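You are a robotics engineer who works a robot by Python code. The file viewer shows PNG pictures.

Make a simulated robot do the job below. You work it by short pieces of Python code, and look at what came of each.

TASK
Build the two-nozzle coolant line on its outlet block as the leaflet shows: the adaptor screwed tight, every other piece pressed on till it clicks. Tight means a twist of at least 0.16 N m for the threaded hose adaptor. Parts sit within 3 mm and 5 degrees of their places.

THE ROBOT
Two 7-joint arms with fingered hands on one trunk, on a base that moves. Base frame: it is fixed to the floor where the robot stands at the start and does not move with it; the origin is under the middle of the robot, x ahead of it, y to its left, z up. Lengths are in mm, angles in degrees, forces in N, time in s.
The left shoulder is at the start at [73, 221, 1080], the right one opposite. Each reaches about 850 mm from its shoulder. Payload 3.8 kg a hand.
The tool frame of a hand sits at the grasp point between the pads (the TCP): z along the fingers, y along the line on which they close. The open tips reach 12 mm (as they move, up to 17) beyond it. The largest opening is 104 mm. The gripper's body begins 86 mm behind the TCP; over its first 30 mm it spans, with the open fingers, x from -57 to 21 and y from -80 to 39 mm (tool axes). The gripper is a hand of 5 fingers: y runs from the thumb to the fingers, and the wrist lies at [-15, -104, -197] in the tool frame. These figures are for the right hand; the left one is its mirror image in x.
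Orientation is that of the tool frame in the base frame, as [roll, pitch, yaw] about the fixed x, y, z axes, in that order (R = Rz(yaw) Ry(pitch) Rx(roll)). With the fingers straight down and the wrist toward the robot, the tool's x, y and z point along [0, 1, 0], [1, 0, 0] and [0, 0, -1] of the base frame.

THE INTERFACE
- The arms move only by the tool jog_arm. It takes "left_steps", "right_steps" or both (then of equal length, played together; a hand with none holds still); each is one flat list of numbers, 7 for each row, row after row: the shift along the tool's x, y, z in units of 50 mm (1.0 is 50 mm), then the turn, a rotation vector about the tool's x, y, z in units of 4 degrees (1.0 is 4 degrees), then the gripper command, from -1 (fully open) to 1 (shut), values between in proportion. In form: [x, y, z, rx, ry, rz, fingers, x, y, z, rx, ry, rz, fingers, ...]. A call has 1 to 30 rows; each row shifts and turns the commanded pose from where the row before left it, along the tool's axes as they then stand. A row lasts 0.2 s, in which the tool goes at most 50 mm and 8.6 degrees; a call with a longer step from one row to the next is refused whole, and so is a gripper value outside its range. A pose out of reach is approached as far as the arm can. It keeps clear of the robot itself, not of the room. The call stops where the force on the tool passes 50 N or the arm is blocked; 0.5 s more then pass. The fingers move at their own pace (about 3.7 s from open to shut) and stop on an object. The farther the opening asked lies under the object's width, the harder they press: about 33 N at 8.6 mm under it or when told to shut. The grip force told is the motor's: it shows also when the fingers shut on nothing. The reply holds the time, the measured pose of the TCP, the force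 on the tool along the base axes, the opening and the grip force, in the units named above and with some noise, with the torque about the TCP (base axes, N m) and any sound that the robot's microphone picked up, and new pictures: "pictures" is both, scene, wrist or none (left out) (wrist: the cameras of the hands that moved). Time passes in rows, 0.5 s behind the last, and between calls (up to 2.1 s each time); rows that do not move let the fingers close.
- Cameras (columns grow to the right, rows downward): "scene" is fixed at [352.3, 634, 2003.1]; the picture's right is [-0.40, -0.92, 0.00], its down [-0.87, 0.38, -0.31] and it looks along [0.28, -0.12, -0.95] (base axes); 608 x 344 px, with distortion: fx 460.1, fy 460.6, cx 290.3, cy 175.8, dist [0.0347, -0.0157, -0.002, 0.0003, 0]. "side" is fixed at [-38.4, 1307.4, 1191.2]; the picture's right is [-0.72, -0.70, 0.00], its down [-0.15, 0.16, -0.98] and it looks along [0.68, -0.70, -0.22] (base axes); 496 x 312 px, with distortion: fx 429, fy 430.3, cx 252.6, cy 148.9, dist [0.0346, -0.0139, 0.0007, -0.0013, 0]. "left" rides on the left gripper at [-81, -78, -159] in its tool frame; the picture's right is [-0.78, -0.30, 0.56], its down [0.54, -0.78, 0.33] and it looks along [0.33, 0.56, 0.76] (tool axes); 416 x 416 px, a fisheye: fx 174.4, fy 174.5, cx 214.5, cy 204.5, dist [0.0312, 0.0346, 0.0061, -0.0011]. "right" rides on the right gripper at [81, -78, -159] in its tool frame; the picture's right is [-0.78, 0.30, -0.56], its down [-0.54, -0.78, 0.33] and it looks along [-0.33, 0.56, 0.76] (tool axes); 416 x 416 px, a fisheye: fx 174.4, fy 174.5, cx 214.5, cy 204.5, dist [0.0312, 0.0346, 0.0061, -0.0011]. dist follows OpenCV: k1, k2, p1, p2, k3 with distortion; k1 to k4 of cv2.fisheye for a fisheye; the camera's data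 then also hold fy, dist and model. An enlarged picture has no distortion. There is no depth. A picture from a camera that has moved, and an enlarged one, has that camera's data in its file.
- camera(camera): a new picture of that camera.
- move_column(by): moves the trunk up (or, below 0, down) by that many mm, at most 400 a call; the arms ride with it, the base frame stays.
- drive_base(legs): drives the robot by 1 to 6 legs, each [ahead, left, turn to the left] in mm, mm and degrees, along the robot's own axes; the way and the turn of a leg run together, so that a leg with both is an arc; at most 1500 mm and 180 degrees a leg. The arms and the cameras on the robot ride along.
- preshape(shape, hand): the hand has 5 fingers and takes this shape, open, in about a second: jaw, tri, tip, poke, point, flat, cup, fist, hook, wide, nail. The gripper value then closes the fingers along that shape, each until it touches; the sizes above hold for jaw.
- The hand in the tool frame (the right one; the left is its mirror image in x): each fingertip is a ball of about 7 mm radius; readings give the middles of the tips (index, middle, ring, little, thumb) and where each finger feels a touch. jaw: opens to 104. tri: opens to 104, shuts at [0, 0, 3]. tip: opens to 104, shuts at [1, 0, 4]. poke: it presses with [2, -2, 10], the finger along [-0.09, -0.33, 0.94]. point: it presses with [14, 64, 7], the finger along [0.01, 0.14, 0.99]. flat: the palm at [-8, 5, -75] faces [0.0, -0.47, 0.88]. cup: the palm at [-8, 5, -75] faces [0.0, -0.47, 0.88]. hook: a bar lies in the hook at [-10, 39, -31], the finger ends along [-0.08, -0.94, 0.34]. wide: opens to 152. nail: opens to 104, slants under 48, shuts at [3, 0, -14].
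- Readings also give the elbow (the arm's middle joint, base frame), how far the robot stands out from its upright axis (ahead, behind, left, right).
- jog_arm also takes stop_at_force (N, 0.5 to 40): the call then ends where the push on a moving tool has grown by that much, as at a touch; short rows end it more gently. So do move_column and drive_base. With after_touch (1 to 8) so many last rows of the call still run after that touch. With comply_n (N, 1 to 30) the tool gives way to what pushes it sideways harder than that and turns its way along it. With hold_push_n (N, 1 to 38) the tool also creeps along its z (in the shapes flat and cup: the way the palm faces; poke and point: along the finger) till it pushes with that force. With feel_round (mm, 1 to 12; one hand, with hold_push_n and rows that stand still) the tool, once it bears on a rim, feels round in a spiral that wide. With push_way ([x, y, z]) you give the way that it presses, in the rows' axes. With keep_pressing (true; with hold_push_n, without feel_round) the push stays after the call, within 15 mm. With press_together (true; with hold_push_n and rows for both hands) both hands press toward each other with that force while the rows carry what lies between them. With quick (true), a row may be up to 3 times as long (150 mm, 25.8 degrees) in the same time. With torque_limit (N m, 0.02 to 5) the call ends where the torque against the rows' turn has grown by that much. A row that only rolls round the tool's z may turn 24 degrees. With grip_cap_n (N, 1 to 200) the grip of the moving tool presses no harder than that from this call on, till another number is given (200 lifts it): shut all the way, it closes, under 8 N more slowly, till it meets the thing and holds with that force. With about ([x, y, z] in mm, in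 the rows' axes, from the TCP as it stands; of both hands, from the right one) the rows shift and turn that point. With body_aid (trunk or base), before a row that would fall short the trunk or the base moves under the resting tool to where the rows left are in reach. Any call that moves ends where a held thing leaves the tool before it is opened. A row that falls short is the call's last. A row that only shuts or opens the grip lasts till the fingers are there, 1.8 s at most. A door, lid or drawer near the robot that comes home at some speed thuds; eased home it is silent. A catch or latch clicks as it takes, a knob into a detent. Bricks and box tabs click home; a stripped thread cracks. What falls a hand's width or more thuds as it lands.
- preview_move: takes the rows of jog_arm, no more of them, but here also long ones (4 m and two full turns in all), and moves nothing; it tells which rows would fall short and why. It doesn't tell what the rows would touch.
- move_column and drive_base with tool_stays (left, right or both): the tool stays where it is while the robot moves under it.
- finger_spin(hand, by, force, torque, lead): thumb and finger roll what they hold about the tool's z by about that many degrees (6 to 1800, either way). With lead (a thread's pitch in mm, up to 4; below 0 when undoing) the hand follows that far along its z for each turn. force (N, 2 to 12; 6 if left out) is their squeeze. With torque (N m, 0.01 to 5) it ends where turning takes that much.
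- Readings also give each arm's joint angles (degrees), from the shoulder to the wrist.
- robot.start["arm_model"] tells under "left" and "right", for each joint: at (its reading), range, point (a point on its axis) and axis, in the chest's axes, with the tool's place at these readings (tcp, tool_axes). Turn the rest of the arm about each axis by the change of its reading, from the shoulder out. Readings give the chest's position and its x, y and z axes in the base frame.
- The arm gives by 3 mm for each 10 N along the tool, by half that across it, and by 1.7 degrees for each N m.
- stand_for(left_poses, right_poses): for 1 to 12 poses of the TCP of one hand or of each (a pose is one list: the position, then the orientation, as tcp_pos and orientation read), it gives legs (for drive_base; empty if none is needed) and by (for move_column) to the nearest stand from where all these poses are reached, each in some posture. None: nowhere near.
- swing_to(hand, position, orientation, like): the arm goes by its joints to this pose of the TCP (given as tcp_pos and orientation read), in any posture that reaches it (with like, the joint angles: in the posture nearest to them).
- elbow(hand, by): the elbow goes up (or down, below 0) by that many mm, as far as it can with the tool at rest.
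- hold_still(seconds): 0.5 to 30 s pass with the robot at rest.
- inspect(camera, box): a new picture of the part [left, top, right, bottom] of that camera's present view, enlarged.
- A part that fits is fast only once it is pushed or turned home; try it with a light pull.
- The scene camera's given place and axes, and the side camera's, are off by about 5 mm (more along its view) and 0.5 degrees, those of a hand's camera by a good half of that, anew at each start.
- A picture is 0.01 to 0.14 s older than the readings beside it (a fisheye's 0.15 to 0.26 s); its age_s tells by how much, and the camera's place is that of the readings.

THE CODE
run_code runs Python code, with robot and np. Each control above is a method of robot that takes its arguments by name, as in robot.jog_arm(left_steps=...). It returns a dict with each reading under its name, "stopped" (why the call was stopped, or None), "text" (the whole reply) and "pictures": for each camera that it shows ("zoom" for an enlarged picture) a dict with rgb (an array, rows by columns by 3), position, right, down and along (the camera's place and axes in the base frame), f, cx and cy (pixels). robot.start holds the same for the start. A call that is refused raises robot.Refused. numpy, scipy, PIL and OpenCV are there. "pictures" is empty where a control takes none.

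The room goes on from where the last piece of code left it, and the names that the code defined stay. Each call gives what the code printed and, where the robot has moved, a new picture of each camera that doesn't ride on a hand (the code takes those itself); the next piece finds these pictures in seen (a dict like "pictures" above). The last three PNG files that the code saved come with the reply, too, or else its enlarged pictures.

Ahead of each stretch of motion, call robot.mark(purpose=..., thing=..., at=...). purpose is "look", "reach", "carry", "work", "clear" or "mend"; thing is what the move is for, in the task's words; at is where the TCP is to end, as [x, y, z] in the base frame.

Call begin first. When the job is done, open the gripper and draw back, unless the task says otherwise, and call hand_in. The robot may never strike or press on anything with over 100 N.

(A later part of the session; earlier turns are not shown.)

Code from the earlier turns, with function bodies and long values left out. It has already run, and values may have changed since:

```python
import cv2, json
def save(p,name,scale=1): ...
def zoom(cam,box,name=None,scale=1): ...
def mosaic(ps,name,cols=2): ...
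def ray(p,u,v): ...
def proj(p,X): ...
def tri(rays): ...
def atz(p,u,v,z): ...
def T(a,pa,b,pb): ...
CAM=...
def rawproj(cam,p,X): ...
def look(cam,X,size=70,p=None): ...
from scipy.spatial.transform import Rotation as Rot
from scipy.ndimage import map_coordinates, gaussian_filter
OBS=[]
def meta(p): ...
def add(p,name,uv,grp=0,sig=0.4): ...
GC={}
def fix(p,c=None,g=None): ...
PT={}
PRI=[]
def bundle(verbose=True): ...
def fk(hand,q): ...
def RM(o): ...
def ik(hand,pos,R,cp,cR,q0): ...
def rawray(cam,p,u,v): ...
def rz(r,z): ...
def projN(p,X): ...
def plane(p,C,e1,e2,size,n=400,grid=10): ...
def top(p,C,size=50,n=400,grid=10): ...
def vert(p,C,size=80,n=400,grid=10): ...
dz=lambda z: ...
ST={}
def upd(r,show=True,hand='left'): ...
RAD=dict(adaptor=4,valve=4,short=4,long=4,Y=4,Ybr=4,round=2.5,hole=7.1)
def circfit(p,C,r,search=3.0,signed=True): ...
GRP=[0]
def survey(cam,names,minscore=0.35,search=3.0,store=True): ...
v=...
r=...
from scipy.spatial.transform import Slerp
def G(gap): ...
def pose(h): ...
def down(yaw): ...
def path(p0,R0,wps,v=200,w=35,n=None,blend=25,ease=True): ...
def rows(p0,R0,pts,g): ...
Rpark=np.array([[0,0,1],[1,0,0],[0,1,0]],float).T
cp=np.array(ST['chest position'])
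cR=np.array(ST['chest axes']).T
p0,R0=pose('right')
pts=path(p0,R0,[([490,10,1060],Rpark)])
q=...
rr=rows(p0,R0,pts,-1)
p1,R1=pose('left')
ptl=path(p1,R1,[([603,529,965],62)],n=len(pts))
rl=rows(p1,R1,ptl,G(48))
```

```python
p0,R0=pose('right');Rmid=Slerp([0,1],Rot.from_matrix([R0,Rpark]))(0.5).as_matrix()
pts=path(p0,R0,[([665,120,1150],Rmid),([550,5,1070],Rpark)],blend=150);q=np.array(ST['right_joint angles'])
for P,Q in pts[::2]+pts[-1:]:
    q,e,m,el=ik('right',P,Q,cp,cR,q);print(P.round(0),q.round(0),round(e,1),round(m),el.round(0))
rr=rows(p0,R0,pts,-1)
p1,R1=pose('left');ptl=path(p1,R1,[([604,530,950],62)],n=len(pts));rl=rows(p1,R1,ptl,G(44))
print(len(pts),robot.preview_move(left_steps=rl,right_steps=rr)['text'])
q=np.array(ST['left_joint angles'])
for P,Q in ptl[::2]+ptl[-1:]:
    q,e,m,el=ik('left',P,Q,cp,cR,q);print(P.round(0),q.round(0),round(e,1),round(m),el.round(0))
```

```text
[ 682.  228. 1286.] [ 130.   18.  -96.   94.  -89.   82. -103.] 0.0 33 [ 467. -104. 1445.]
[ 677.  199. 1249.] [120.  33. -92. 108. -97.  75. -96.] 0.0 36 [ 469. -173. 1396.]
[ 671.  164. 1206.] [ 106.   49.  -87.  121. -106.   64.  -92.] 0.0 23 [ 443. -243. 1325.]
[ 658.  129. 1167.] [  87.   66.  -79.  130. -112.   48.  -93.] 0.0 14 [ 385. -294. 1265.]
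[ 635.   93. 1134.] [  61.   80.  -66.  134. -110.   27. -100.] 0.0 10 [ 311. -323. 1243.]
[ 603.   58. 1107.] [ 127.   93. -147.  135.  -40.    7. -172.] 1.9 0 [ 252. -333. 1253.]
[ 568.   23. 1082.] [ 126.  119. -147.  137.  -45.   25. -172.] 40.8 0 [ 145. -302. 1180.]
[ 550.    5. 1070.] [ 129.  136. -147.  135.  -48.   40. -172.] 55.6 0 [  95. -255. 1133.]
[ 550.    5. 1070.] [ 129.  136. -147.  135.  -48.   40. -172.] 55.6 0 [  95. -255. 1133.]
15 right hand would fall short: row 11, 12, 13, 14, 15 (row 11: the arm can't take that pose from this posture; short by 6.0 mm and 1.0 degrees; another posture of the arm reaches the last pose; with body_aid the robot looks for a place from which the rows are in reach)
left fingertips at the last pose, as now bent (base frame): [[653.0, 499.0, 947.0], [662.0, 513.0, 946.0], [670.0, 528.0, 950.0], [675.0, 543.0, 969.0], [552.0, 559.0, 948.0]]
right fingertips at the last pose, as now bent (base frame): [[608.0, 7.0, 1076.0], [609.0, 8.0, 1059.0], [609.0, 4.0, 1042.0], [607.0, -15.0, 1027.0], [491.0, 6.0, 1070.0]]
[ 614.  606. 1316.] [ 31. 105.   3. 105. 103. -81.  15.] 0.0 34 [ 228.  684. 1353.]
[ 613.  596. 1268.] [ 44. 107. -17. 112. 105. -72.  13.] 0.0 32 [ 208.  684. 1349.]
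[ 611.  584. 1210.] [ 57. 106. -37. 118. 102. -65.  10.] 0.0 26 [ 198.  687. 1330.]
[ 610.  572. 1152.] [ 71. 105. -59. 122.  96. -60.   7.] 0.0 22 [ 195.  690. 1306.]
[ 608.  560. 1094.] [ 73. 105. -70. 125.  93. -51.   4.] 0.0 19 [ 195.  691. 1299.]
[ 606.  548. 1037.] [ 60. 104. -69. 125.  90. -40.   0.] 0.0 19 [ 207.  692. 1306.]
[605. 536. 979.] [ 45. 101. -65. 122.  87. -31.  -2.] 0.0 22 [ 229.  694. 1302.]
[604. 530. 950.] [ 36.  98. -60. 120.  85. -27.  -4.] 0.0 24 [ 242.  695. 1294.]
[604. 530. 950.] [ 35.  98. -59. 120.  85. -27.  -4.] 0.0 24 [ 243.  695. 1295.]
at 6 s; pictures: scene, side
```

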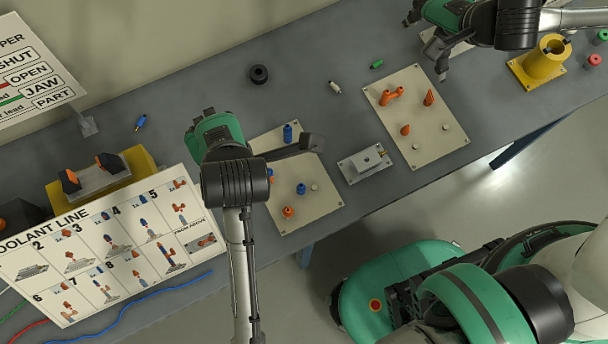

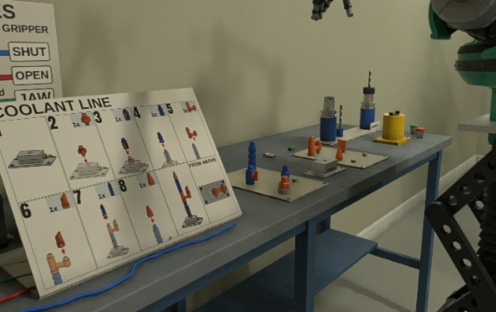

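```python
for roll,yw,P in [(70,15,[550,5,1040]),(65,20,[550,5,1040]),(60,20,[550,0,1030]),(70,25,[560,0,1040])]:
    Rp=Rot.from_euler('xz',[roll,yw],degrees=True).as_matrix()@down(90)
    Rmid=Slerp([0,1],Rot.from_matrix([R0,Rp]))(0.5).as_matrix()
    pts=path(p0,R0,[([655,120,1130],Rmid),(P,Rp)],blend=150);q=np.array(ST['right_joint angles'])
    for P_,Q in pts: q,e,m,el=ik('right',P_,Q,cp,cR,q)
    print(roll,yw,q.round(0),round(e,1),round(m),el.round(0))
    print(len(pts),robot.preview_move(right_steps=rows(p0,R0,pts,-1))['text'])
```

```text
70 15 [ -14.   19.   22.  121.  -85.   82. -168.] 0.0 4 [ 187. -147. 1004.]
13 right hand would fall short: row 11 (row 11: joint 7 at its end (1 is at the shoulder); short by 32.0 mm and 6.0 degrees; another posture of the arm reaches the last pose; with body_aid the robot looks for a place from which the rows are in reach)
right fingertips at the last pose, as now bent (base frame): [[605.0, 24.0, 1045.0], [607.0, 20.0, 1029.0], [610.0, 10.0, 1014.0], [614.0, -12.0, 1007.0], [493.0, -9.0, 1040.0]]
65 20 [ -12.   25.   20.  120.  -85.   83. -170.] 0.0 2 [ 202. -170. 1012.]
12 every row is in reach
right fingertips at the last pose, as now bent (base frame): [[603.0, 29.0, 1045.0], [606.0, 24.0, 1029.0], [610.0, 13.0, 1015.0], [616.0, -9.0, 1010.0], [494.0, -14.0, 1040.0]]
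60 20 [ -13.   28.   19.  121.  -86.   81. -171.] 0.0 1 [ 198. -185. 1021.]
12 right hand would fall short: row 10 (row 10: joint 7 at its end (1 is at the shoulder); short by 17.0 mm and 3.0 degrees; another posture of the arm reaches the last pose; with body_aid the robot looks for a place from which the rows are in reach)
right fingertips at the last pose, as now bent (base frame): [[603.0, 24.0, 1034.0], [606.0, 17.0, 1019.0], [610.0, 6.0, 1006.0], [616.0, -17.0, 1003.0], [494.0, -19.0, 1030.0]]
70 25 [  -5.   24.   18.  112.  -81.   89. -172.] 0.0 0 [ 232. -165. 1007.]
13 every row is in reach
right fingertips at the last pose, as now bent (base frame): [[610.0, 28.0, 1045.0], [613.0, 24.0, 1029.0], [617.0, 16.0, 1014.0], [625.0, -6.0, 1007.0], [506.0, -24.0, 1040.0]]
at 6 s; pictures: scene, side
```

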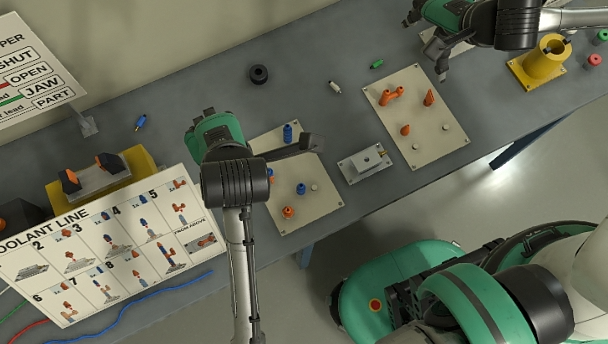

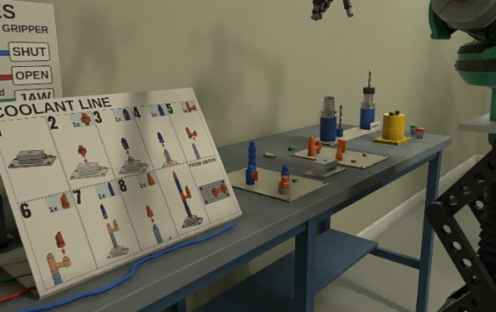

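```python
Rp=Rot.from_euler('xz',[65,20],degrees=True).as_matrix()@down(90)
Rmid=Slerp([0,1],Rot.from_matrix([R0,Rp]))(0.5).as_matrix()
for n in (15,14,13,12):
    pts=path(p0,R0,[([655,120,1130],Rmid),([550,5,1040],Rp)],blend=150,n=n);rr=rows(p0,R0,pts,-1)
    ptl=path(p1,R1,[([604,530,945],62)],n=n);rl=rows(p1,R1,ptl,G(42))
    tx=robot.preview_move(left_steps=rl,right_steps=rr)['text'];print(n,tx[:120])
    if tx.startswith('every'): break
else: raise SystemExit
robot.mark(purpose='reach',thing='threaded hose adaptor',at=[604,530,945])
upd(robot.preshape(shape='tip',hand='left'))
r=upd(robot.jog_arm(left_steps=rl,right_steps=rr));print(r['right_tcp_pos'],r['right_joint angles'],r['left_elbow'],r['chest position'])
pl=robot.camera(camera='left')['pictures']['left'];pr=robot.camera(camera='right')['pictures']['right']
mosaic([pl,pr],'b.png')
v=[]
for c in ('left','right'): v+=survey(c,list(RAD),search=5,store=False)
mosaic(v,'a.png',8)
```

```text
15 every row is in reach
left fingertips at the last pose, as now bent (base frame): [[653.0, 499.0, 942.0], [662.0, 513.0,
t 6.7 stop None []
   {'tcp_pos': [614.2, 608.0, 1325.5], 'orientation': [179.9, 0.1, 89.8], 'ft_force': [0.0, -0.1, -0.1], 'wrist_torque': [-0.01, 0.02, 0.0], 'finger_gap': 101.2, 'gripper_force': 0.1, 'fingertips': [[0.2, 55.8, 2.9], [8.8, -2.6, -42.9], [25.2, -8.2, -50.4], [36.8, -8.5, -55.0], [-0.1, -59.4, 2.3]], 'joint angles': [23.0, 99.3, 16.1, 104.0, 98.7, -87.7, 16.3]}
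t 11.6 stop None ["left joints allow a turn about the tool's z of: [180.0, -140.0]", "right joints allow a turn about the tool's z of: [360.0, 0.0]"]
   {'tcp_pos': [602.4, 532.2, 946.9], 'orientation': [-179.8, 0.1, 62.1], 'ft_force': [0.4, -0.3, 0.5], 'wrist_torque': [0.0, 0.01, -0.02], 'finger_gap': 42.3, 'gripper_force': 0.0, 'fingertips': [[0.0, 28.6, 4.1], [9.4, -4.7, -46.7], [25.2, -7.2, -55.1], [35.6, -7.6, -62.3], [0.0, -29.4, 3.3]], 'joint angles': [-14.7, 37.9, 22.4, 120.2, 59.1, -76.5, -23.8], "joints allow a turn about the tool's z of": [180.0, -140.0]}
[551.0, 5.3, 1040.0] [-18.2, 40.6, 15.8, 121.0, -73.6, 68.3, -172.1] [202.2, 589.1, 1050.4] [198.7, 181.6, 1273.7]
left 9 {'adaptor': array([-2.3, -1.2]), 'short': array([-2.8, -0.6]), 'long': array([-4.6, -0.4]), 'Y': array([-3.5,  1.4]), 'Ybr': array([-3. ,  1.1]), 'round': array([-2.8,  1.5]), 'hole': array([-2.7,  0.7])}
right 10 {'Ybr': array([-2.5, -4.9]), 'hole': array([-1.5, -5. ])}
at 12 s; pictures: scene, side, b.png, a.png
```

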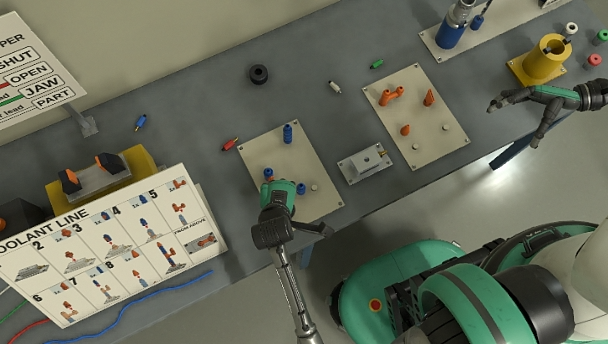

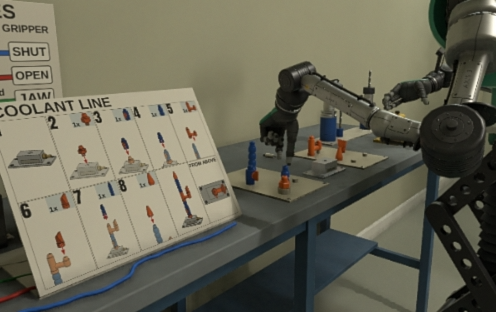

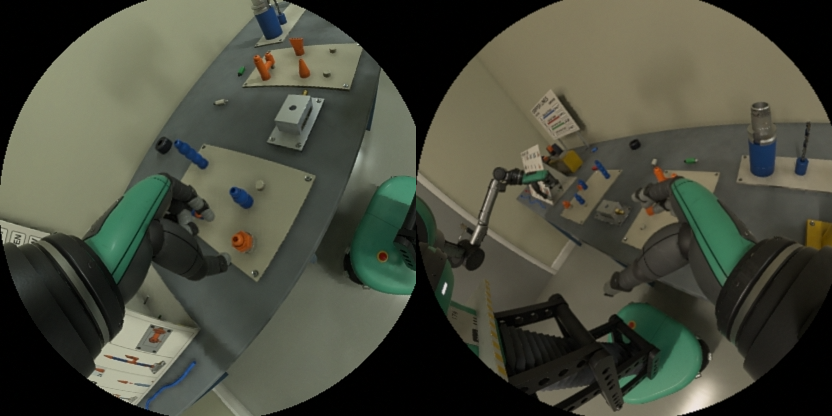

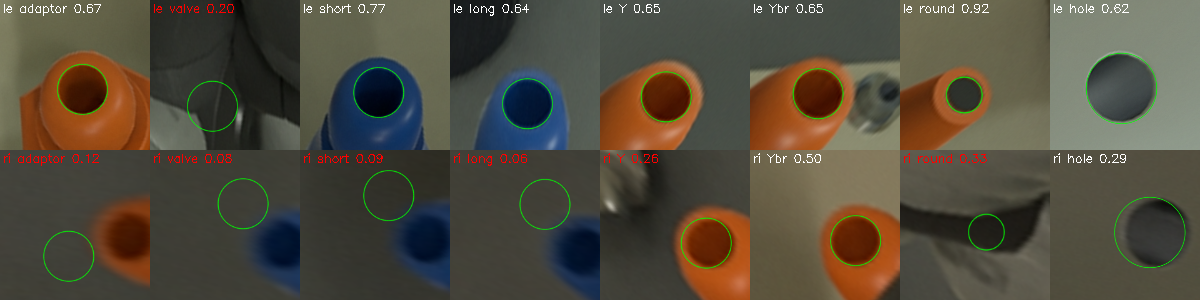

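```python
v=survey('left',[n for n in RAD if n!='valve'],search=6)+survey('right',['Y','Ybr','hole'],search=8)
bundle(False)
v+=survey('right',['adaptor','valve','short','long'],search=6)
bundle()
print({g:c for g,c in GC.items()})
mosaic(v,'a.png',8)
def tips(h='left'):
    p,R=pose(h);return np.array(ST[h+'_fingertips'])@R.T+p
def draw_sph(p,im,X,r,col=(0,255,0)):
    q=fix(p);d=X-q['position'];d/=np.linalg.norm(d);a=np.cross(d,[0,0,1.]);a/=np.linalg.norm(a);b=np.cross(d,a)
    t=np.linspace(0,2*np.pi,40)[:,None];uv=projN(q,X+r*(np.cos(t)*a+np.sin(t)*b))
    cv2.polylines(im,[(uv*16).astype(np.int32)],True,col,1,cv2.LINE_AA,4)
def facing(p,C,size,n=500):
    # virtual camera aimed at C, upright; already corrected
    q=fix(p);d=np.array(C,float)-q['position'];D=np.linalg.norm(d);d/=D;a=np.cross(d,[0,0,1.]);a/=np.linalg.norm(a);b=np.cross(d,a)
    o=plane(p,C,a,b,size,n,0)
    o.update(position=q['position'],right=a,down=b,along=d,f=D*n/size,cx=(n-1)/2,cy=(n-1)/2,cam='none');return o
_fix=fix
def fix(p,c=None,g=None):
    if p['cam']=='none': return p
    return _fix(p,c,g if g is not None else GNOW.get(p['cam']))
GNOW={}
def views(C,size=90,cams=('side','right','left'),n=500):
    return [facing(look(c,C,size*(1.1 if c in CAM else 1.45)),C,size,n) for c in cams]
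tp=tips();print(tp)
V=views([603,531,920],100)
for o in V:
    for X in tp[[0,4]]: draw_sph(o,o['rgb'],X,7)
mosaic(V,'b.png',3)
```

```text
left 11 {'adaptor': array([-2.3, -1.3]), 'short': array([-2.8, -0.6]), 'long': array([-4.6, -0.4]), 'Y': array([-3.5,  1.4]), 'Ybr': array([-3. ,  1.1]), 'round': array([-2.8,  1.5]), 'hole': array([-2.7,  0.7])}
right 12 {'Y': array([-3. , -5.8]), 'Ybr': array([-2.6, -5. ]), 'hole': array([-1.7, -6.6])}
rms 0.21 n 100 big []
right 13 {'adaptor': array([-1.6, -1.1]), 'valve': array([-1.8, -0.8]), 'short': array([-1.5, -0.9]), 'long': array([-1.5,  0. ])}
rms 0.21 n 104 big []
scene [ 4.06 -0.35 13.63  0.07 -0.16 -0.33] [2.91 2.82 1.76 0.15 0.14 0.08]
side [ 2.81  1.08 -3.47  0.19  0.02  0.08] [2.14 2.01 2.15 0.09 0.09 0.11]
left [ 3.26  2.26  0.26 -0.21 -0.08 -0.08] [1.1  0.87 0.99 0.08 0.08 0.08]
right [-3.24 -2.27 -1.89  0.23  0.23  0.29] [1.03 1.33 0.77 0.07 0.12 0.08]
Y [785.77 173.66 921.84] [1.35 0.67 0.76]
Ybr [788.81 127.71 900.23] [1.37 0.68 0.8 ]
adaptor [601.99 530.95 897.39] [1.31 0.75 0.76]
flat [737.59  62.57 899.57] [1.43 0.76 0.96]
hole [647.74 293.96 885.4 ] [1.3  0.69 0.71]
long [787.29 453.33 945.44] [1.34 0.73 0.7 ]
round [686.38 158.77 897.82] [1.32 0.67 0.79]
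short [644.54 477.18 905.43] [1.3  0.72 0.72]
stubL [637.73 443.29 863.79] [1.33 0.77 0.79]
stubR1 [636.83 153.36 864.62] [1.36 0.74 0.91]
valve [711.54 538.29 905.6 ] [1.34 0.76 0.77]
{('left', 0): array([ 0.16,  0.04, -0.09, -0.01,  0.06, -0.01]), ('right', 0): array([-0.13,  0.04,  0.17, -0.04,  0.02, -0.06]), ('left', 3): array([-0.07,  0.01, -0.06, -0.  , -0.02, -0.06]), ('right', 4): array([ 0.31,  0.27, -0.23, -0.06,  0.05, -0.02]), ('left', 7): array([ 0.21, -0.01,  0.26, -0.  , -0.01,  0.08]), ('right', 8): array([-0.22, -0.11, -0.04,  0.02, -0.08,  0.04]), ('left', 11): array([-0.26, -0.  , -0.09,  0.  , -0.04, -0.01]), ('right', 12): array([-0.05, -0.12,  0.06,  0.05, -0.01,  0.01]), ('right', 13): array([ 0.06, -0.1 ,  0.02,  0.04,  0.03,  0.04])}
[[ 627.66  518.82  942.7 ]
 [ 602.83  542.7   993.6 ]
 [ 608.04  557.83 1001.98]
 [ 612.58  567.21 1009.16]
 [ 576.4   545.96  943.7 ]]
at 12 s; pictures: a.png, b.png
```

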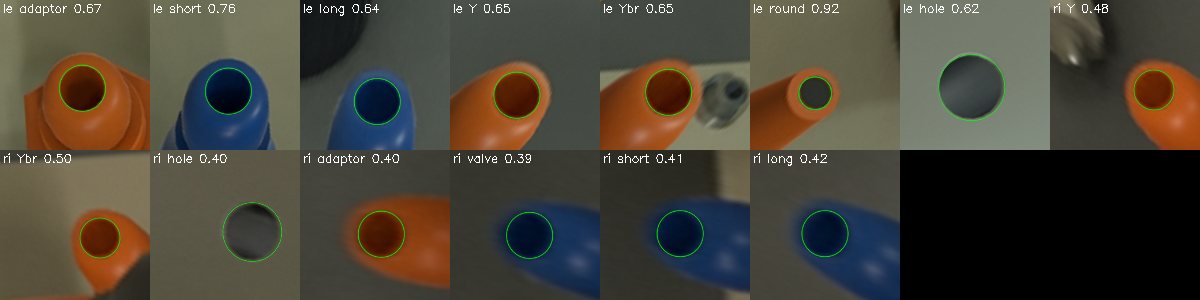

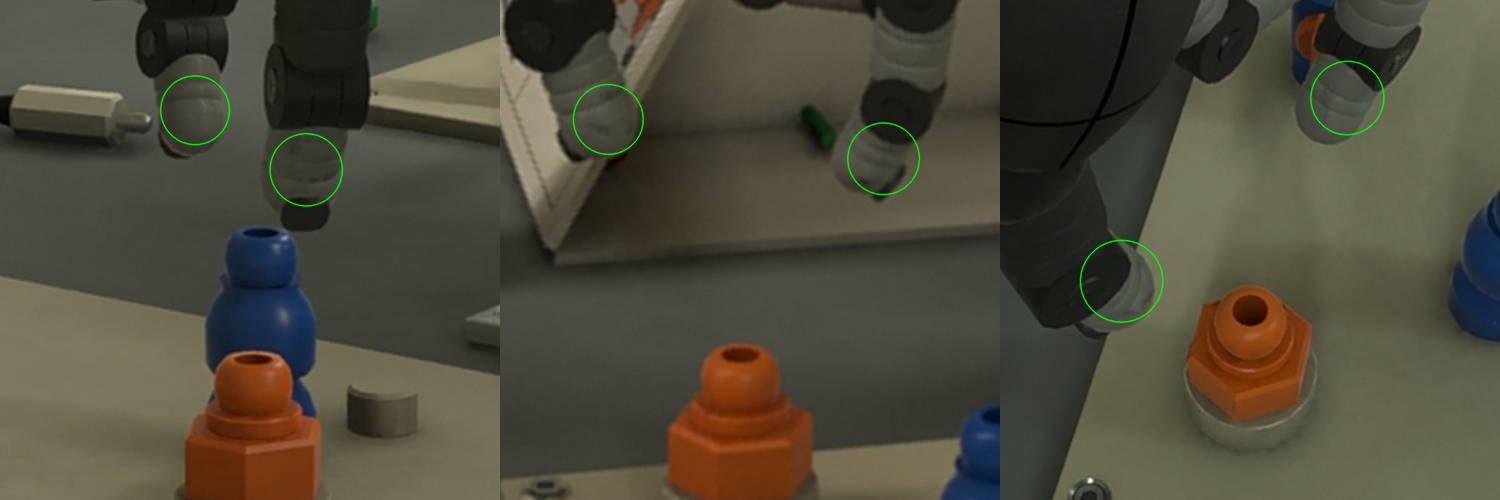

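```python
PAIRS=[]
def campose(p):
    M=np.array([p['right'],p['down'],p['along']]).T;U,_,Vt=np.linalg.svd(M);return np.array(p['position']),U@Vt
def addpair(pos,ori,p):
    c,M=campose(p);R=RM(ori);PAIRS.append((R.T@(c-np.array(pos)),R.T@M))
def gp(g): return [o['p'] for o in OBS if o['p']['cam']=='left' and o['grp']==g][0]
addpair([395.3,427.9,1145.1],[-179.9,0,90],gp(0));addpair([394.7,428.7,1324.4],[-180,.2,89.8],gp(3));addpair([614.3,607.8,1325.5],[179.9,.1,89.7],gp(7));addpair([614.2,608,1325.5],[179.9,.1,89.8],gp(7))
LASTT=[None]
def tcp():
    p=robot.camera(camera='left')['pictures']['left']
    if LASTT[0]!=ST['t']: addpair(ST['left_tcp_pos'],ST['left_orientation'],p);LASTT[0]=ST['t']
    t=np.mean([a for a,_ in PAIRS],0);M=Rot.from_matrix([b for _,b in PAIRS]).mean().as_matrix()
    c,Mc=campose(p);R=Mc@M.T;return c-R@t,R
def eul(R): return Rot.from_matrix(R).as_euler('xyz',degrees=True)
P,R=tcp();print(P,eul(R));print([a for a,_ in PAIRS],[eul(b) for _,b in PAIRS])
def tips(): 
    p,R=tcp();return np.array(ST['left_fingertips'])@R.T+p
tp=tips();V=[]
for X in tp[[0,4]]:
    for o in views(X,40,n=400):
        draw_sph(o,o['rgb'],X,7);o['rgb']=np.clip(o['rgb']*1.7,0,255).astype(np.uint8);V.append(o)
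mosaic(V,'b.png',3)
```

```text
[601.36 531.57 945.88] [-179.7     0.17   62.05]
[array([ -78.9 ,  -78.88, -160.06]), array([ -81.13,  -77.92, -158.22]), array([ -78.89,  -78.71, -159.2 ]), array([ -78.95,  -78.75, -159.2 ]), array([ -80.43,  -79.07, -158.18])] [array([  23.72,  -33.95, -159.2 ]), array([  23.48,  -34.03, -159.06]), array([  23.65,  -33.95, -159.32]), array([  23.65,  -33.95, -159.22]), array([  23.52,  -33.84, -159.07])]
at 12 s; pictures: b.png
```

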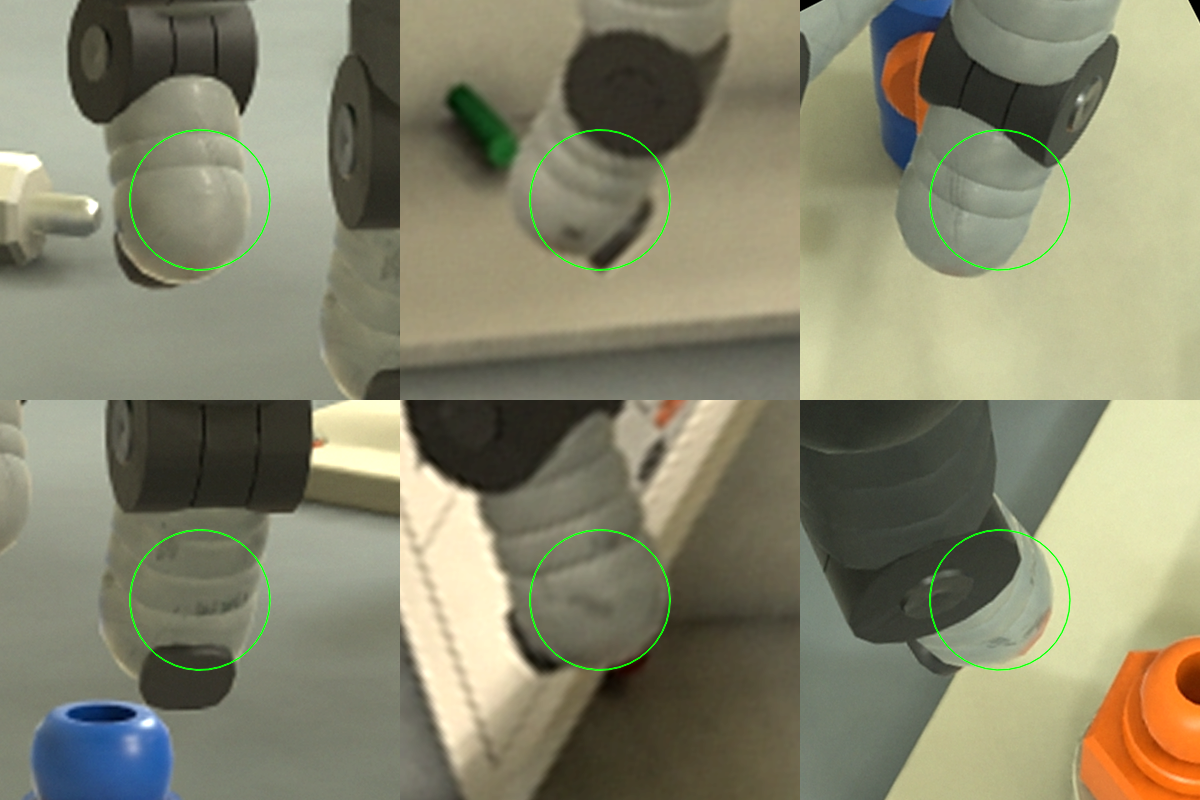

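```python
mid=tp[[0,4]].mean(0);GRP[0]+=1
for c,o,(du,dv) in zip(('side','right','left'),V[:3],[(-2.0,1.25),(-1.5,-.45),(-2.9,.05)]):
    p=look(c,mid,50);add(p,'tipmid1',projN(fix(p),mid+o['right']*du+o['down']*dv),{'side':0,'right':12,'left':11}[c],0.35)
for o in OBS:
    if o['p']['cam']=='right' and o['grp']==13: o['grp']=12
MOUNT_R=Rot.from_matrix([b for _,b in PAIRS]).mean().as_matrix();print(MOUNT_R.T*100)
def tcp():
    p=robot.camera(camera='left')['pictures']['left']
    if LASTT[0]!=ST['t']: addpair(ST['left_tcp_pos'],ST['left_orientation'],p);LASTT[0]=ST['t']
    M=Rot.from_matrix([b for _,b in PAIRS]).mean().as_matrix()
    c,Mc=campose(p);R=Mc@M.T;return c-R@np.array([-81,-78,-159.]),R
mid=tips()[[0,4]].mean(0);print(tcp()[0],mid)
PRI+=[('tipmid1',k,mid[k],0.4) for k in range(3)]
bundle()
```

```text
[[-77.54 -29.5   55.84]
 [ 53.48 -77.7   33.22]
 [ 33.59  55.62  76.02]]
[601.4  533.07 945.85] [601.03 533.25 942.15]
rms 0.21 n 107 big []
scene [ 4.83 -0.68 15.01  0.08 -0.14 -0.32] [2.85 2.8  1.65 0.14 0.14 0.08]
side [ 3.73 -0.07 -1.57  0.15  0.02  0.1 ] [1.58 1.57 1.91 0.08 0.08 0.1 ]
left [ 4.03  1.13  0.25 -0.23 -0.07 -0.05] [0.63 0.61 0.67 0.07 0.07 0.08]
right [-2.99 -1.82 -1.62  0.2   0.26  0.3 ] [0.96 0.81 0.74 0.06 0.1  0.08]
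Y [785.63 172.65 921.87] [0.65 0.55 0.52]
Ybr [788.65 126.74 900.27] [0.7  0.57 0.56]
adaptor [602.05 529.67 897.71] [0.46 0.45 0.44]
flat [737.49  61.66 899.57] [0.84 0.68 0.74]
hole [647.75 292.88 885.53] [0.53 0.47 0.44]
long [787.1  452.09 945.67] [0.5  0.51 0.45]
round [686.3  157.82 897.91] [0.65 0.52 0.56]
short [644.53 475.95 905.72] [0.46 0.45 0.42]
stubL [637.73 442.09 864.08] [0.54 0.51 0.53]
stubR1 [636.77 152.47 864.75] [0.76 0.61 0.71]
tipmid1 [601.01 533.53 942.02] [0.38 0.38 0.36]
valve [711.47 536.97 905.91] [0.48 0.49 0.46]
at 12 s; pictures: 216_zoom.png, 218_zoom.png, 220_zoom.png
```

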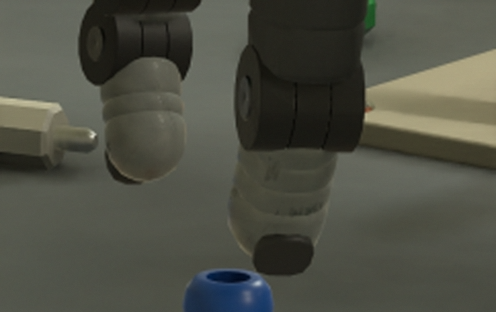

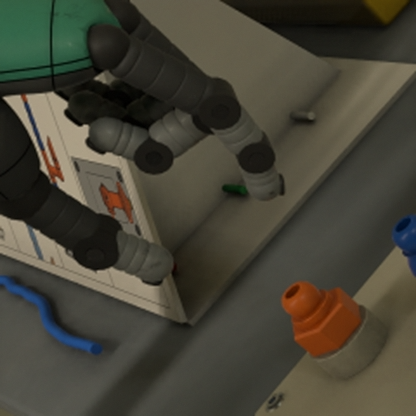

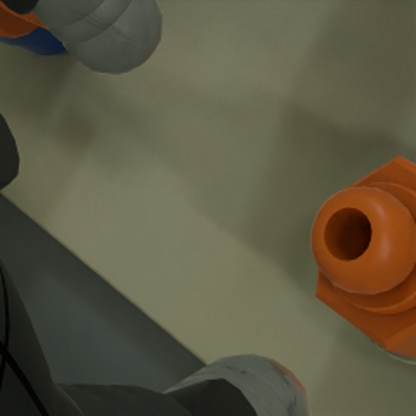

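```python
GCUR=[G(42)]
def go(wps,g=None,v=200,w=35,n=None,blend=25,ease=True,show=True,check=False,**kw):
    P,R=tcp();pts=path(P,R,wps,v,w,n,blend,ease)
    if g is None: g=GCUR[0]
    gl=g(pts) if callable(g) else g
    rl=rows(P,R,pts,gl)
    if check:
        tx=robot.preview_move(left_steps=rl)['text']
        if not tx.startswith('every'): raise RuntimeError(tx)
    r=upd(robot.jog_arm(left_steps=rl,**kw),show);GCUR[0]=rl[-1]
    P,R=tcp();print('   tcp',P,eul(R),'aim',np.array(wps[-1][0]))
    return r
def grip(g,n=1,**kw):
    r=upd(robot.jog_arm(left_steps=[0,0,0,0,0,0,g]*n,**kw));GCUR[0]=g
    P,R=tcp();print('   tcp',P,eul(R));return r
def show(C,size=70,name='b.png',cams=('side','right','left'),gain=1.4,sph=False,n=480):
    V=views(C,size,cams,n)
    tp=tips()
    for o in V:
        o['rgb']=np.clip(o['rgb']*gain,0,255).astype(np.uint8)
        if sph:
            for X in tp[[0,4]] if ST['left_shape']=='tip' else tp[[0,1,4]]: draw_sph(o,o['rgb'],X,7)
    if name: mosaic(V,name,3)
    return V
robot.mark(purpose='reach',thing='threaded hose adaptor',at=[602.4,529.5,882.2])
go([([602.4,529.5,915],62),([602.4,529.5,882.2],62)],g=G(36),v=100)
show(PT['adaptor']-dz(15),sph=True);
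```

```text
t 13.2 stop None ["left joints allow a turn about the tool's z of: [170.0, -160.0]"]
   {'tcp_pos': [605.5, 527.8, 880.6], 'orientation': [180.0, -0.3, 62.2], 'ft_force': [0.5, -0.1, 0.3], 'wrist_torque': [0.0, -0.01, -0.01], 'finger_gap': 36.8, 'gripper_force': 0.1, 'fingertips': [[0.6, 25.1, 4.1], [9.4, -4.7, -46.7], [25.2, -7.2, -55.1], [37.0, -8.9, -62.8], [0.1, -25.7, 3.6]], 'joint angles': [-16.4, 34.4, 17.1, 113.9, 55.2, -67.6, -29.3], "joints allow a turn about the tool's z of": [170.0, -160.0]}
   tcp [604.43 529.43 880.82] [179.9   -0.27  62.1 ] aim [602.4 529.5 882.2]
at 13 s; pictures: scene, side, b.png
```

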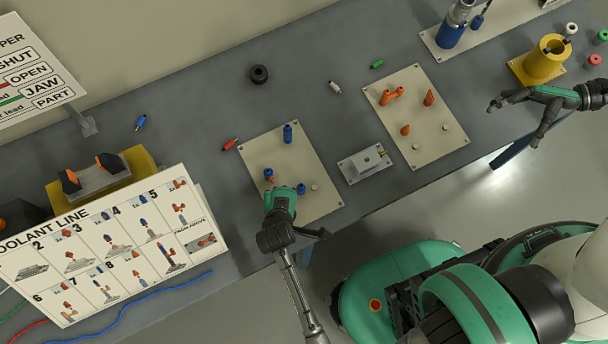

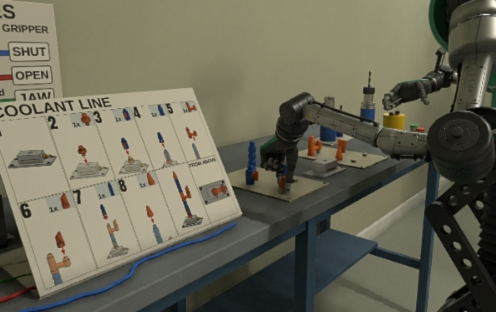

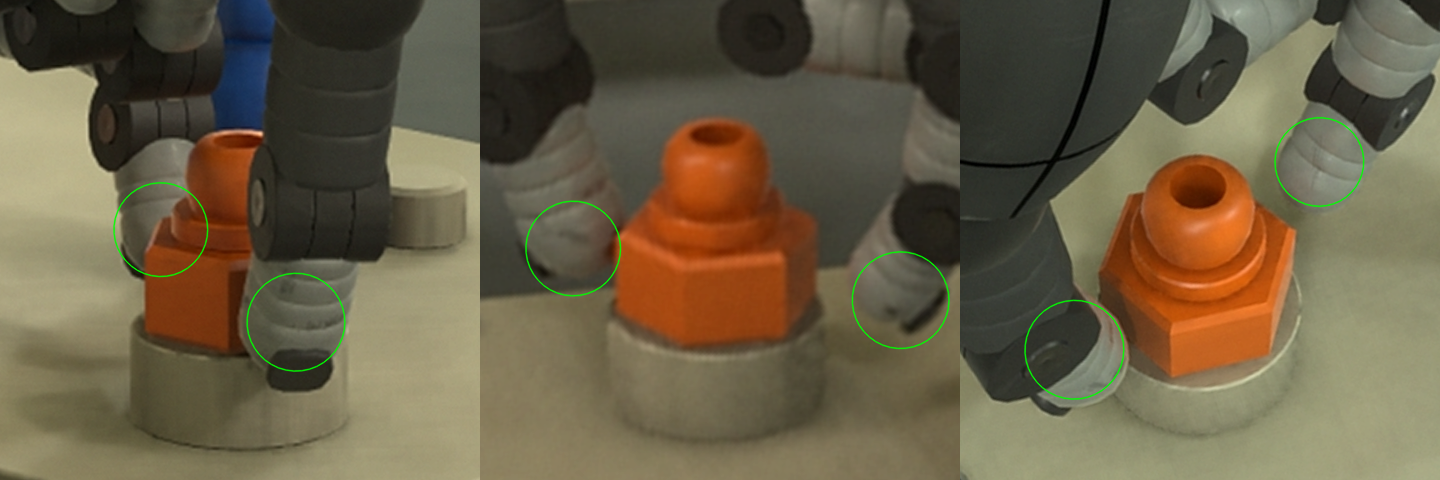

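```python
def nudge_grip(target,g=1,yaw=None,**kw):
    P,R=tcp();Q=R if yaw is None else down(yaw)
    rl=rows(P,R,[(np.array(target,float),Q)],GCUR[0])+[0,0,0,0,0,0,g]
    r=upd(robot.jog_arm(left_steps=rl,**kw));GCUR[0]=g
    P,R=tcp();print('   tcp',P,eul(R));return r
nudge_grip([602.2,529.3,882.3],grip_cap_n=12)
show(PT['adaptor']-dz(15),sph=True);
```

```text
t 14.9 stop None ["left joints allow a turn about the tool's z of: [170.0, -160.0]"]
   {'tcp_pos': [602.6, 528.0, 881.3], 'orientation': [179.9, -0.5, 62.2], 'ft_force': [-0.5, -0.3, 0.4], 'wrist_torque': [0.0, 0.01, -0.01], 'finger_gap': 27.0, 'gripper_force': 12.0, 'fingertips': [[1.0, 20.2, 2.9], [8.5, -4.2, -53.3], [25.0, -7.0, -61.0], [36.2, -6.8, -67.5], [-1.5, -17.4, 2.0]], 'touch': [[0.9, 16.3, 2.9], None, None, None, [-1.9, -13.3, 3.7]], 'joint angles': [-17.1, 34.3, 17.7, 114.6, 55.3, -67.8, -29.3], "joints allow a turn about the tool's z of": [170.0, -160.0]}
   tcp [601.12 528.91 882.91] [179.95  -0.31  62.17]
at 15 s; pictures: scene, side, b.png
```

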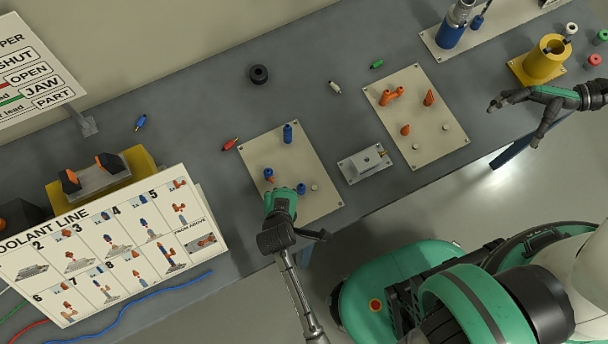

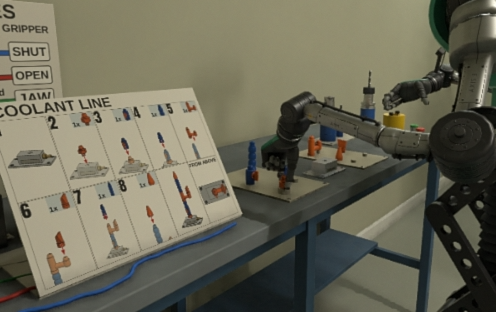

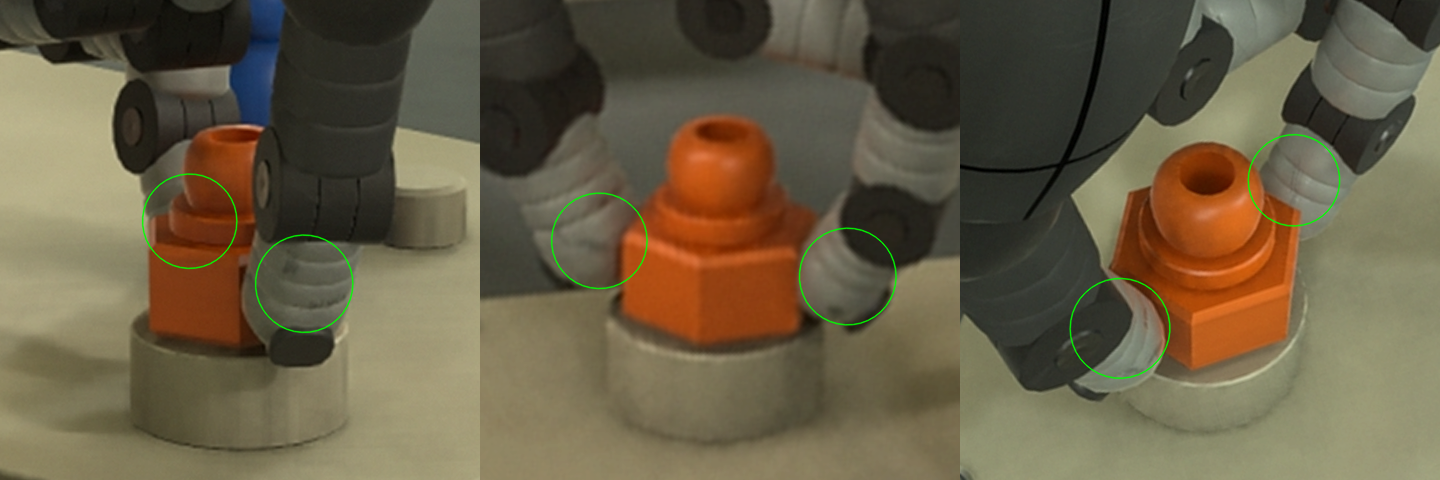

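```python
P,R=tcp();off=P-PT['adaptor'];H=PT['hole'].copy()
tgt=[H[0]+off[0],H[1]+off[1],918]
robot.mark(purpose='carry',thing='threaded hose adaptor',at=[tgt[0],tgt[1],909])
go([([P[0],P[1],950],None),([tgt[0],tgt[1],950],62),(tgt,62)],v=130,blend=30,check=True)
show(H+dz(20),80);
```

```text
t 18.5 stop None ["left joints allow a turn about the tool's z of: [200.0, -100.0]"]
   {'tcp_pos': [648.1, 292.0, 917.8], 'orientation': [179.7, 0.0, 61.7], 'ft_force': [0.7, 0.4, -0.2], 'wrist_torque': [-0.01, 0.0, -0.02], 'finger_gap': 26.3, 'gripper_force': 11.7, 'fingertips': [[-0.1, 19.9, 4.3], [9.0, -3.2, -59.1], [24.2, -4.0, -65.4], [37.6, -5.3, -71.5], [-0.1, -18.1, 2.7]], 'touch': [[2.5, 16.1, 4.1], None, None, None, [-1.1, -13.1, 2.4]], 'joint angles': [7.4, 23.8, -21.2, 120.2, 24.0, -76.9, 3.9], "joints allow a turn about the tool's z of": [200.0, -100.0]}
   tcp [646.62 291.39 918.68] [179.74  -0.02  61.72] aim [646.81 292.12 918.  ]
at 19 s; pictures: scene, side, b.png
```

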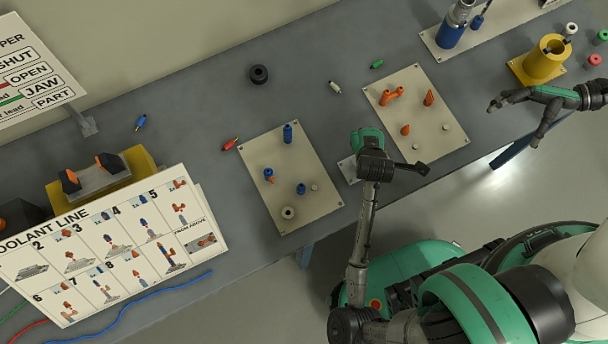

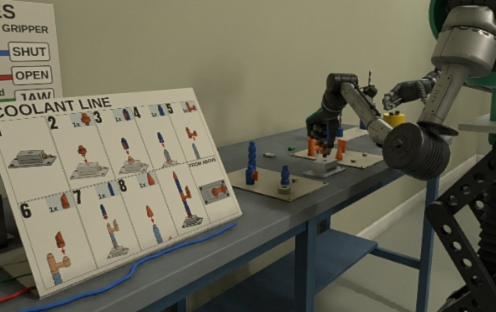

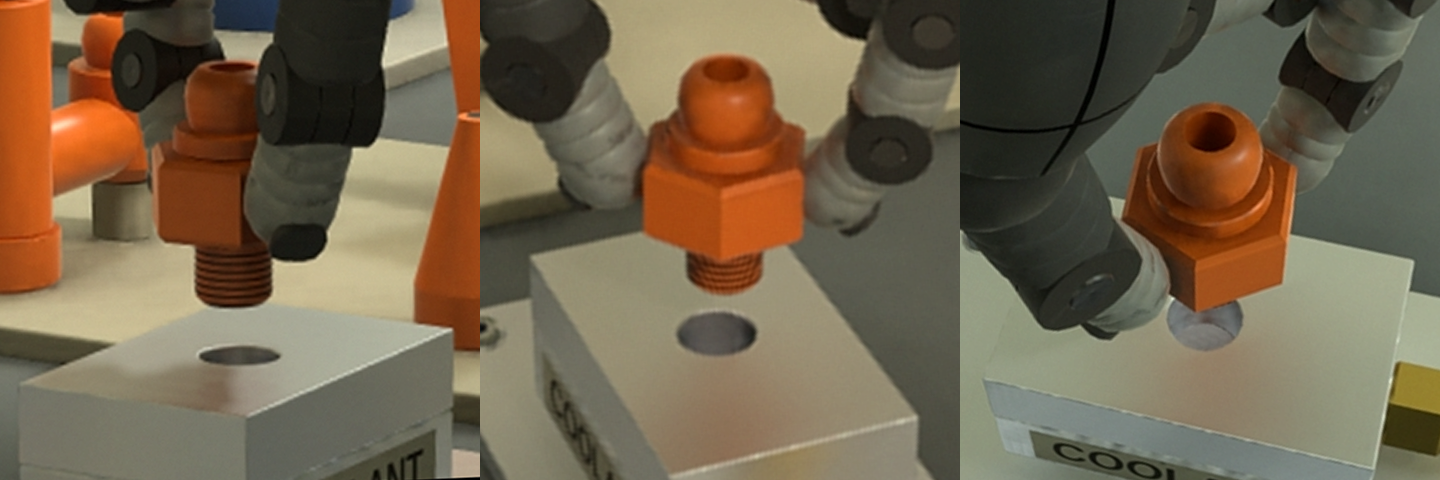

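```python
P,R=tcp();t=P+[-1.3,-0.2,0]
robot.mark(purpose='carry',thing='threaded hose adaptor',at=[t[0],t[1],903])
go([([t[0],t[1],915],None),([t[0],t[1],898],None)],v=12,ease=False,blend=1,stop_at_force=3)
show(H+dz(20),80);
```

```text
t 20.6 stop stopped in row 8 (left hand): the force on the tool changed by as much as was asked; the commanded pose now lies on the row's line, as far along as the tool got ["left joints allow a turn about the tool's z of: [200.0, -90.0]", "stopped in row 8 (left hand): the force on the tool changed by as much as was asked; the commanded pose now lies on the row's line, as far along as the tool got"]
   {'tcp_pos': [646.9, 291.8, 903.5], 'orientation': [179.7, 0.0, 61.7], 'ft_force': [-0.1, 0.7, 0.5], 'wrist_torque': [0.04, -0.01, 0.02], 'finger_gap': 24.8, 'gripper_force': 11.5, 'fingertips': [[-0.1, 19.9, 4.3], [9.0, -3.2, -59.1], [24.2, -4.0, -65.4], [37.6, -5.3, -71.5], [-0.1, -18.1, 2.7]], 'touch': [[2.2, 15.7, 4.2], None, None, None, [-1.6, -12.9, 2.6]], 'joint angles': [5.8, 23.1, -21.2, 118.9, 23.0, -74.8, 2.9], "joints allow a turn about the tool's z of": [200.0, -90.0]}
   tcp [646.67 291.61 903.3 ] [179.7    0.01  61.59] aim [645.32 291.19 898.  ]
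at 21 s; pictures: scene, side, b.png
```

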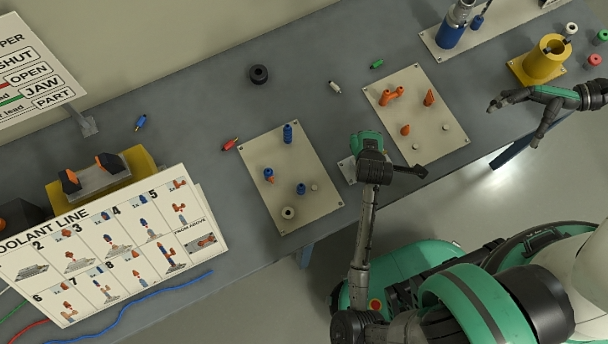

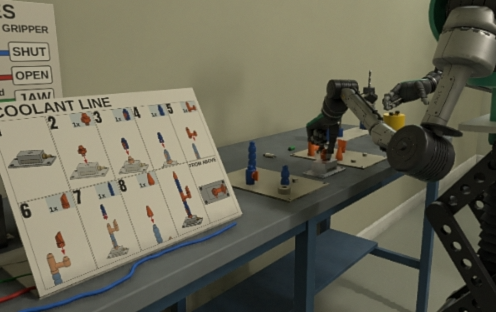

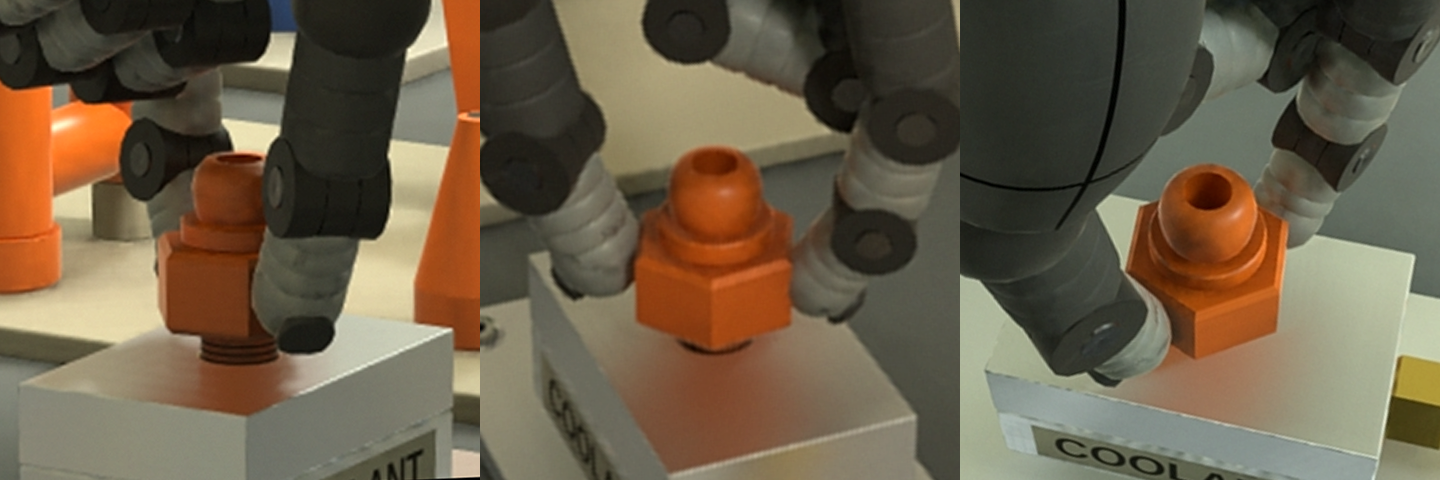

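```python
robot.mark(purpose='work',thing='threaded hose adaptor',at=[646.7,291.7,898])
r=upd(robot.finger_spin(hand='left',by=540,lead=1.4,force=6,torque=0.08))
P,R=tcp();print(P,eul(R))
show(H+dz(20),80);
```

```text
t 52.8 stop None ['fingers rolled: 541.0', 'strokes: 16']
   {'tcp_pos': [647.4, 290.9, 900.9], 'orientation': [179.7, 0.0, 61.7], 'ft_force': [-0.3, -0.1, 0.2], 'wrist_torque': [-0.01, 0.0, 0.02], 'finger_gap': 32.7, 'gripper_force': 0.0, 'fingertips': [[0.5, 25.0, 4.0], [8.7, -2.8, -51.4], [25.1, -5.0, -58.8], [36.2, -6.4, -66.5], [0.4, -23.2, 2.6]], 'joint angles': [5.9, 23.1, -21.3, 118.5, 22.9, -74.4, 2.8]}
[645.9  291.67 901.53] [179.84  -0.    61.66]
at 53 s; pictures: scene, side, b.png
```

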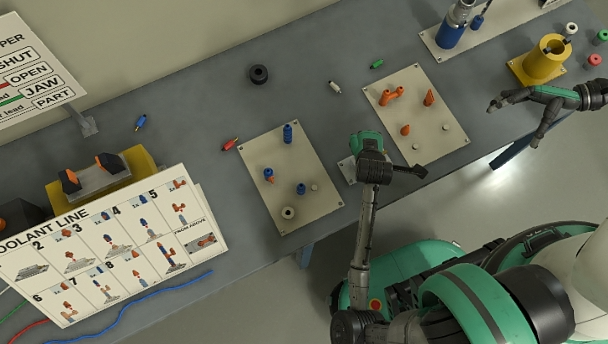

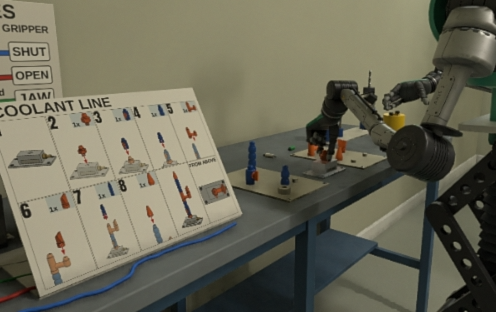

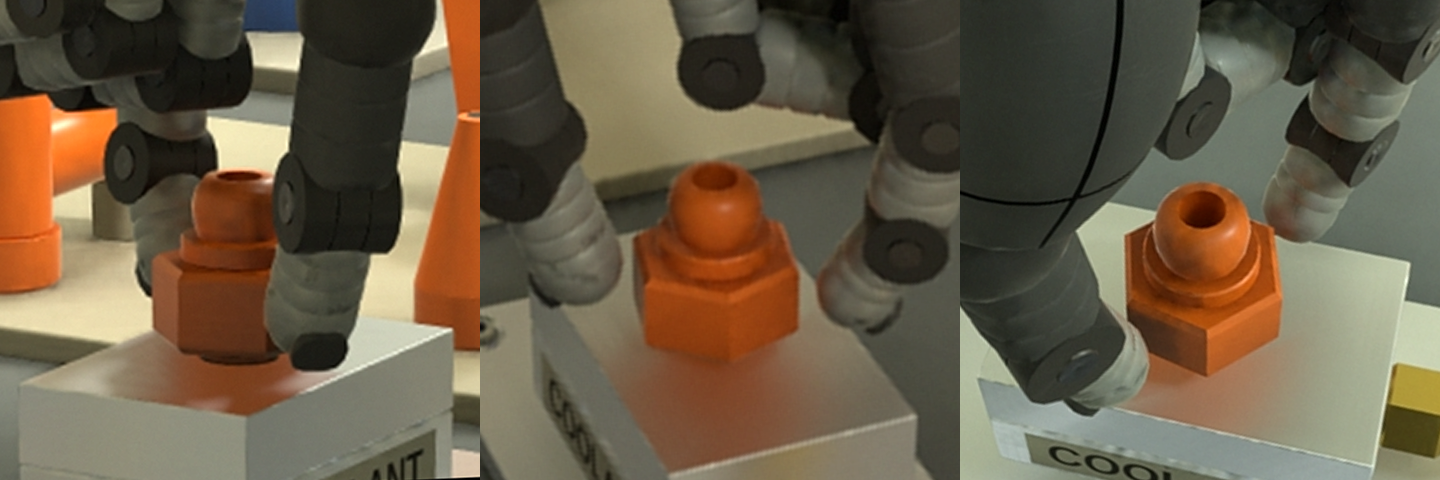

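```python
r=upd(robot.finger_spin(hand='left',by=960,lead=1.4,force=6,torque=0.08))
P,R=tcp();print(P,eul(R))
show(H+dz(20),80);
```

```text
t 79.4 stop the twist at the wrist rose to the torque asked for ['fingers rolled: 469.0', 'strokes: 12', 'stopped: the twist at the wrist rose to the torque asked for']
   {'tcp_pos': [648.1, 289.9, 899.5], 'orientation': [179.7, 0.0, 61.7], 'ft_force': [-0.3, 0.2, 0.6], 'mean force': [-0.17, 0.21, -0.01], 'wrist_torque': [0.02, -0.03, -0.02], 'finger_gap': 27.8, 'gripper_force': 0.0, 'fingertips': [[-9.0, 21.5, 3.2], [7.6, -3.3, -48.7], [25.1, -5.8, -57.2], [37.6, -8.0, -64.4], [9.5, -20.0, 3.2]], 'joint angles': [5.8, 23.1, -21.3, 118.3, 22.8, -74.2, 2.8]}
[646.47 291.12 899.9 ] [179.79   0.07  61.6 ]
at 79 s; pictures: scene, side, b.png
```

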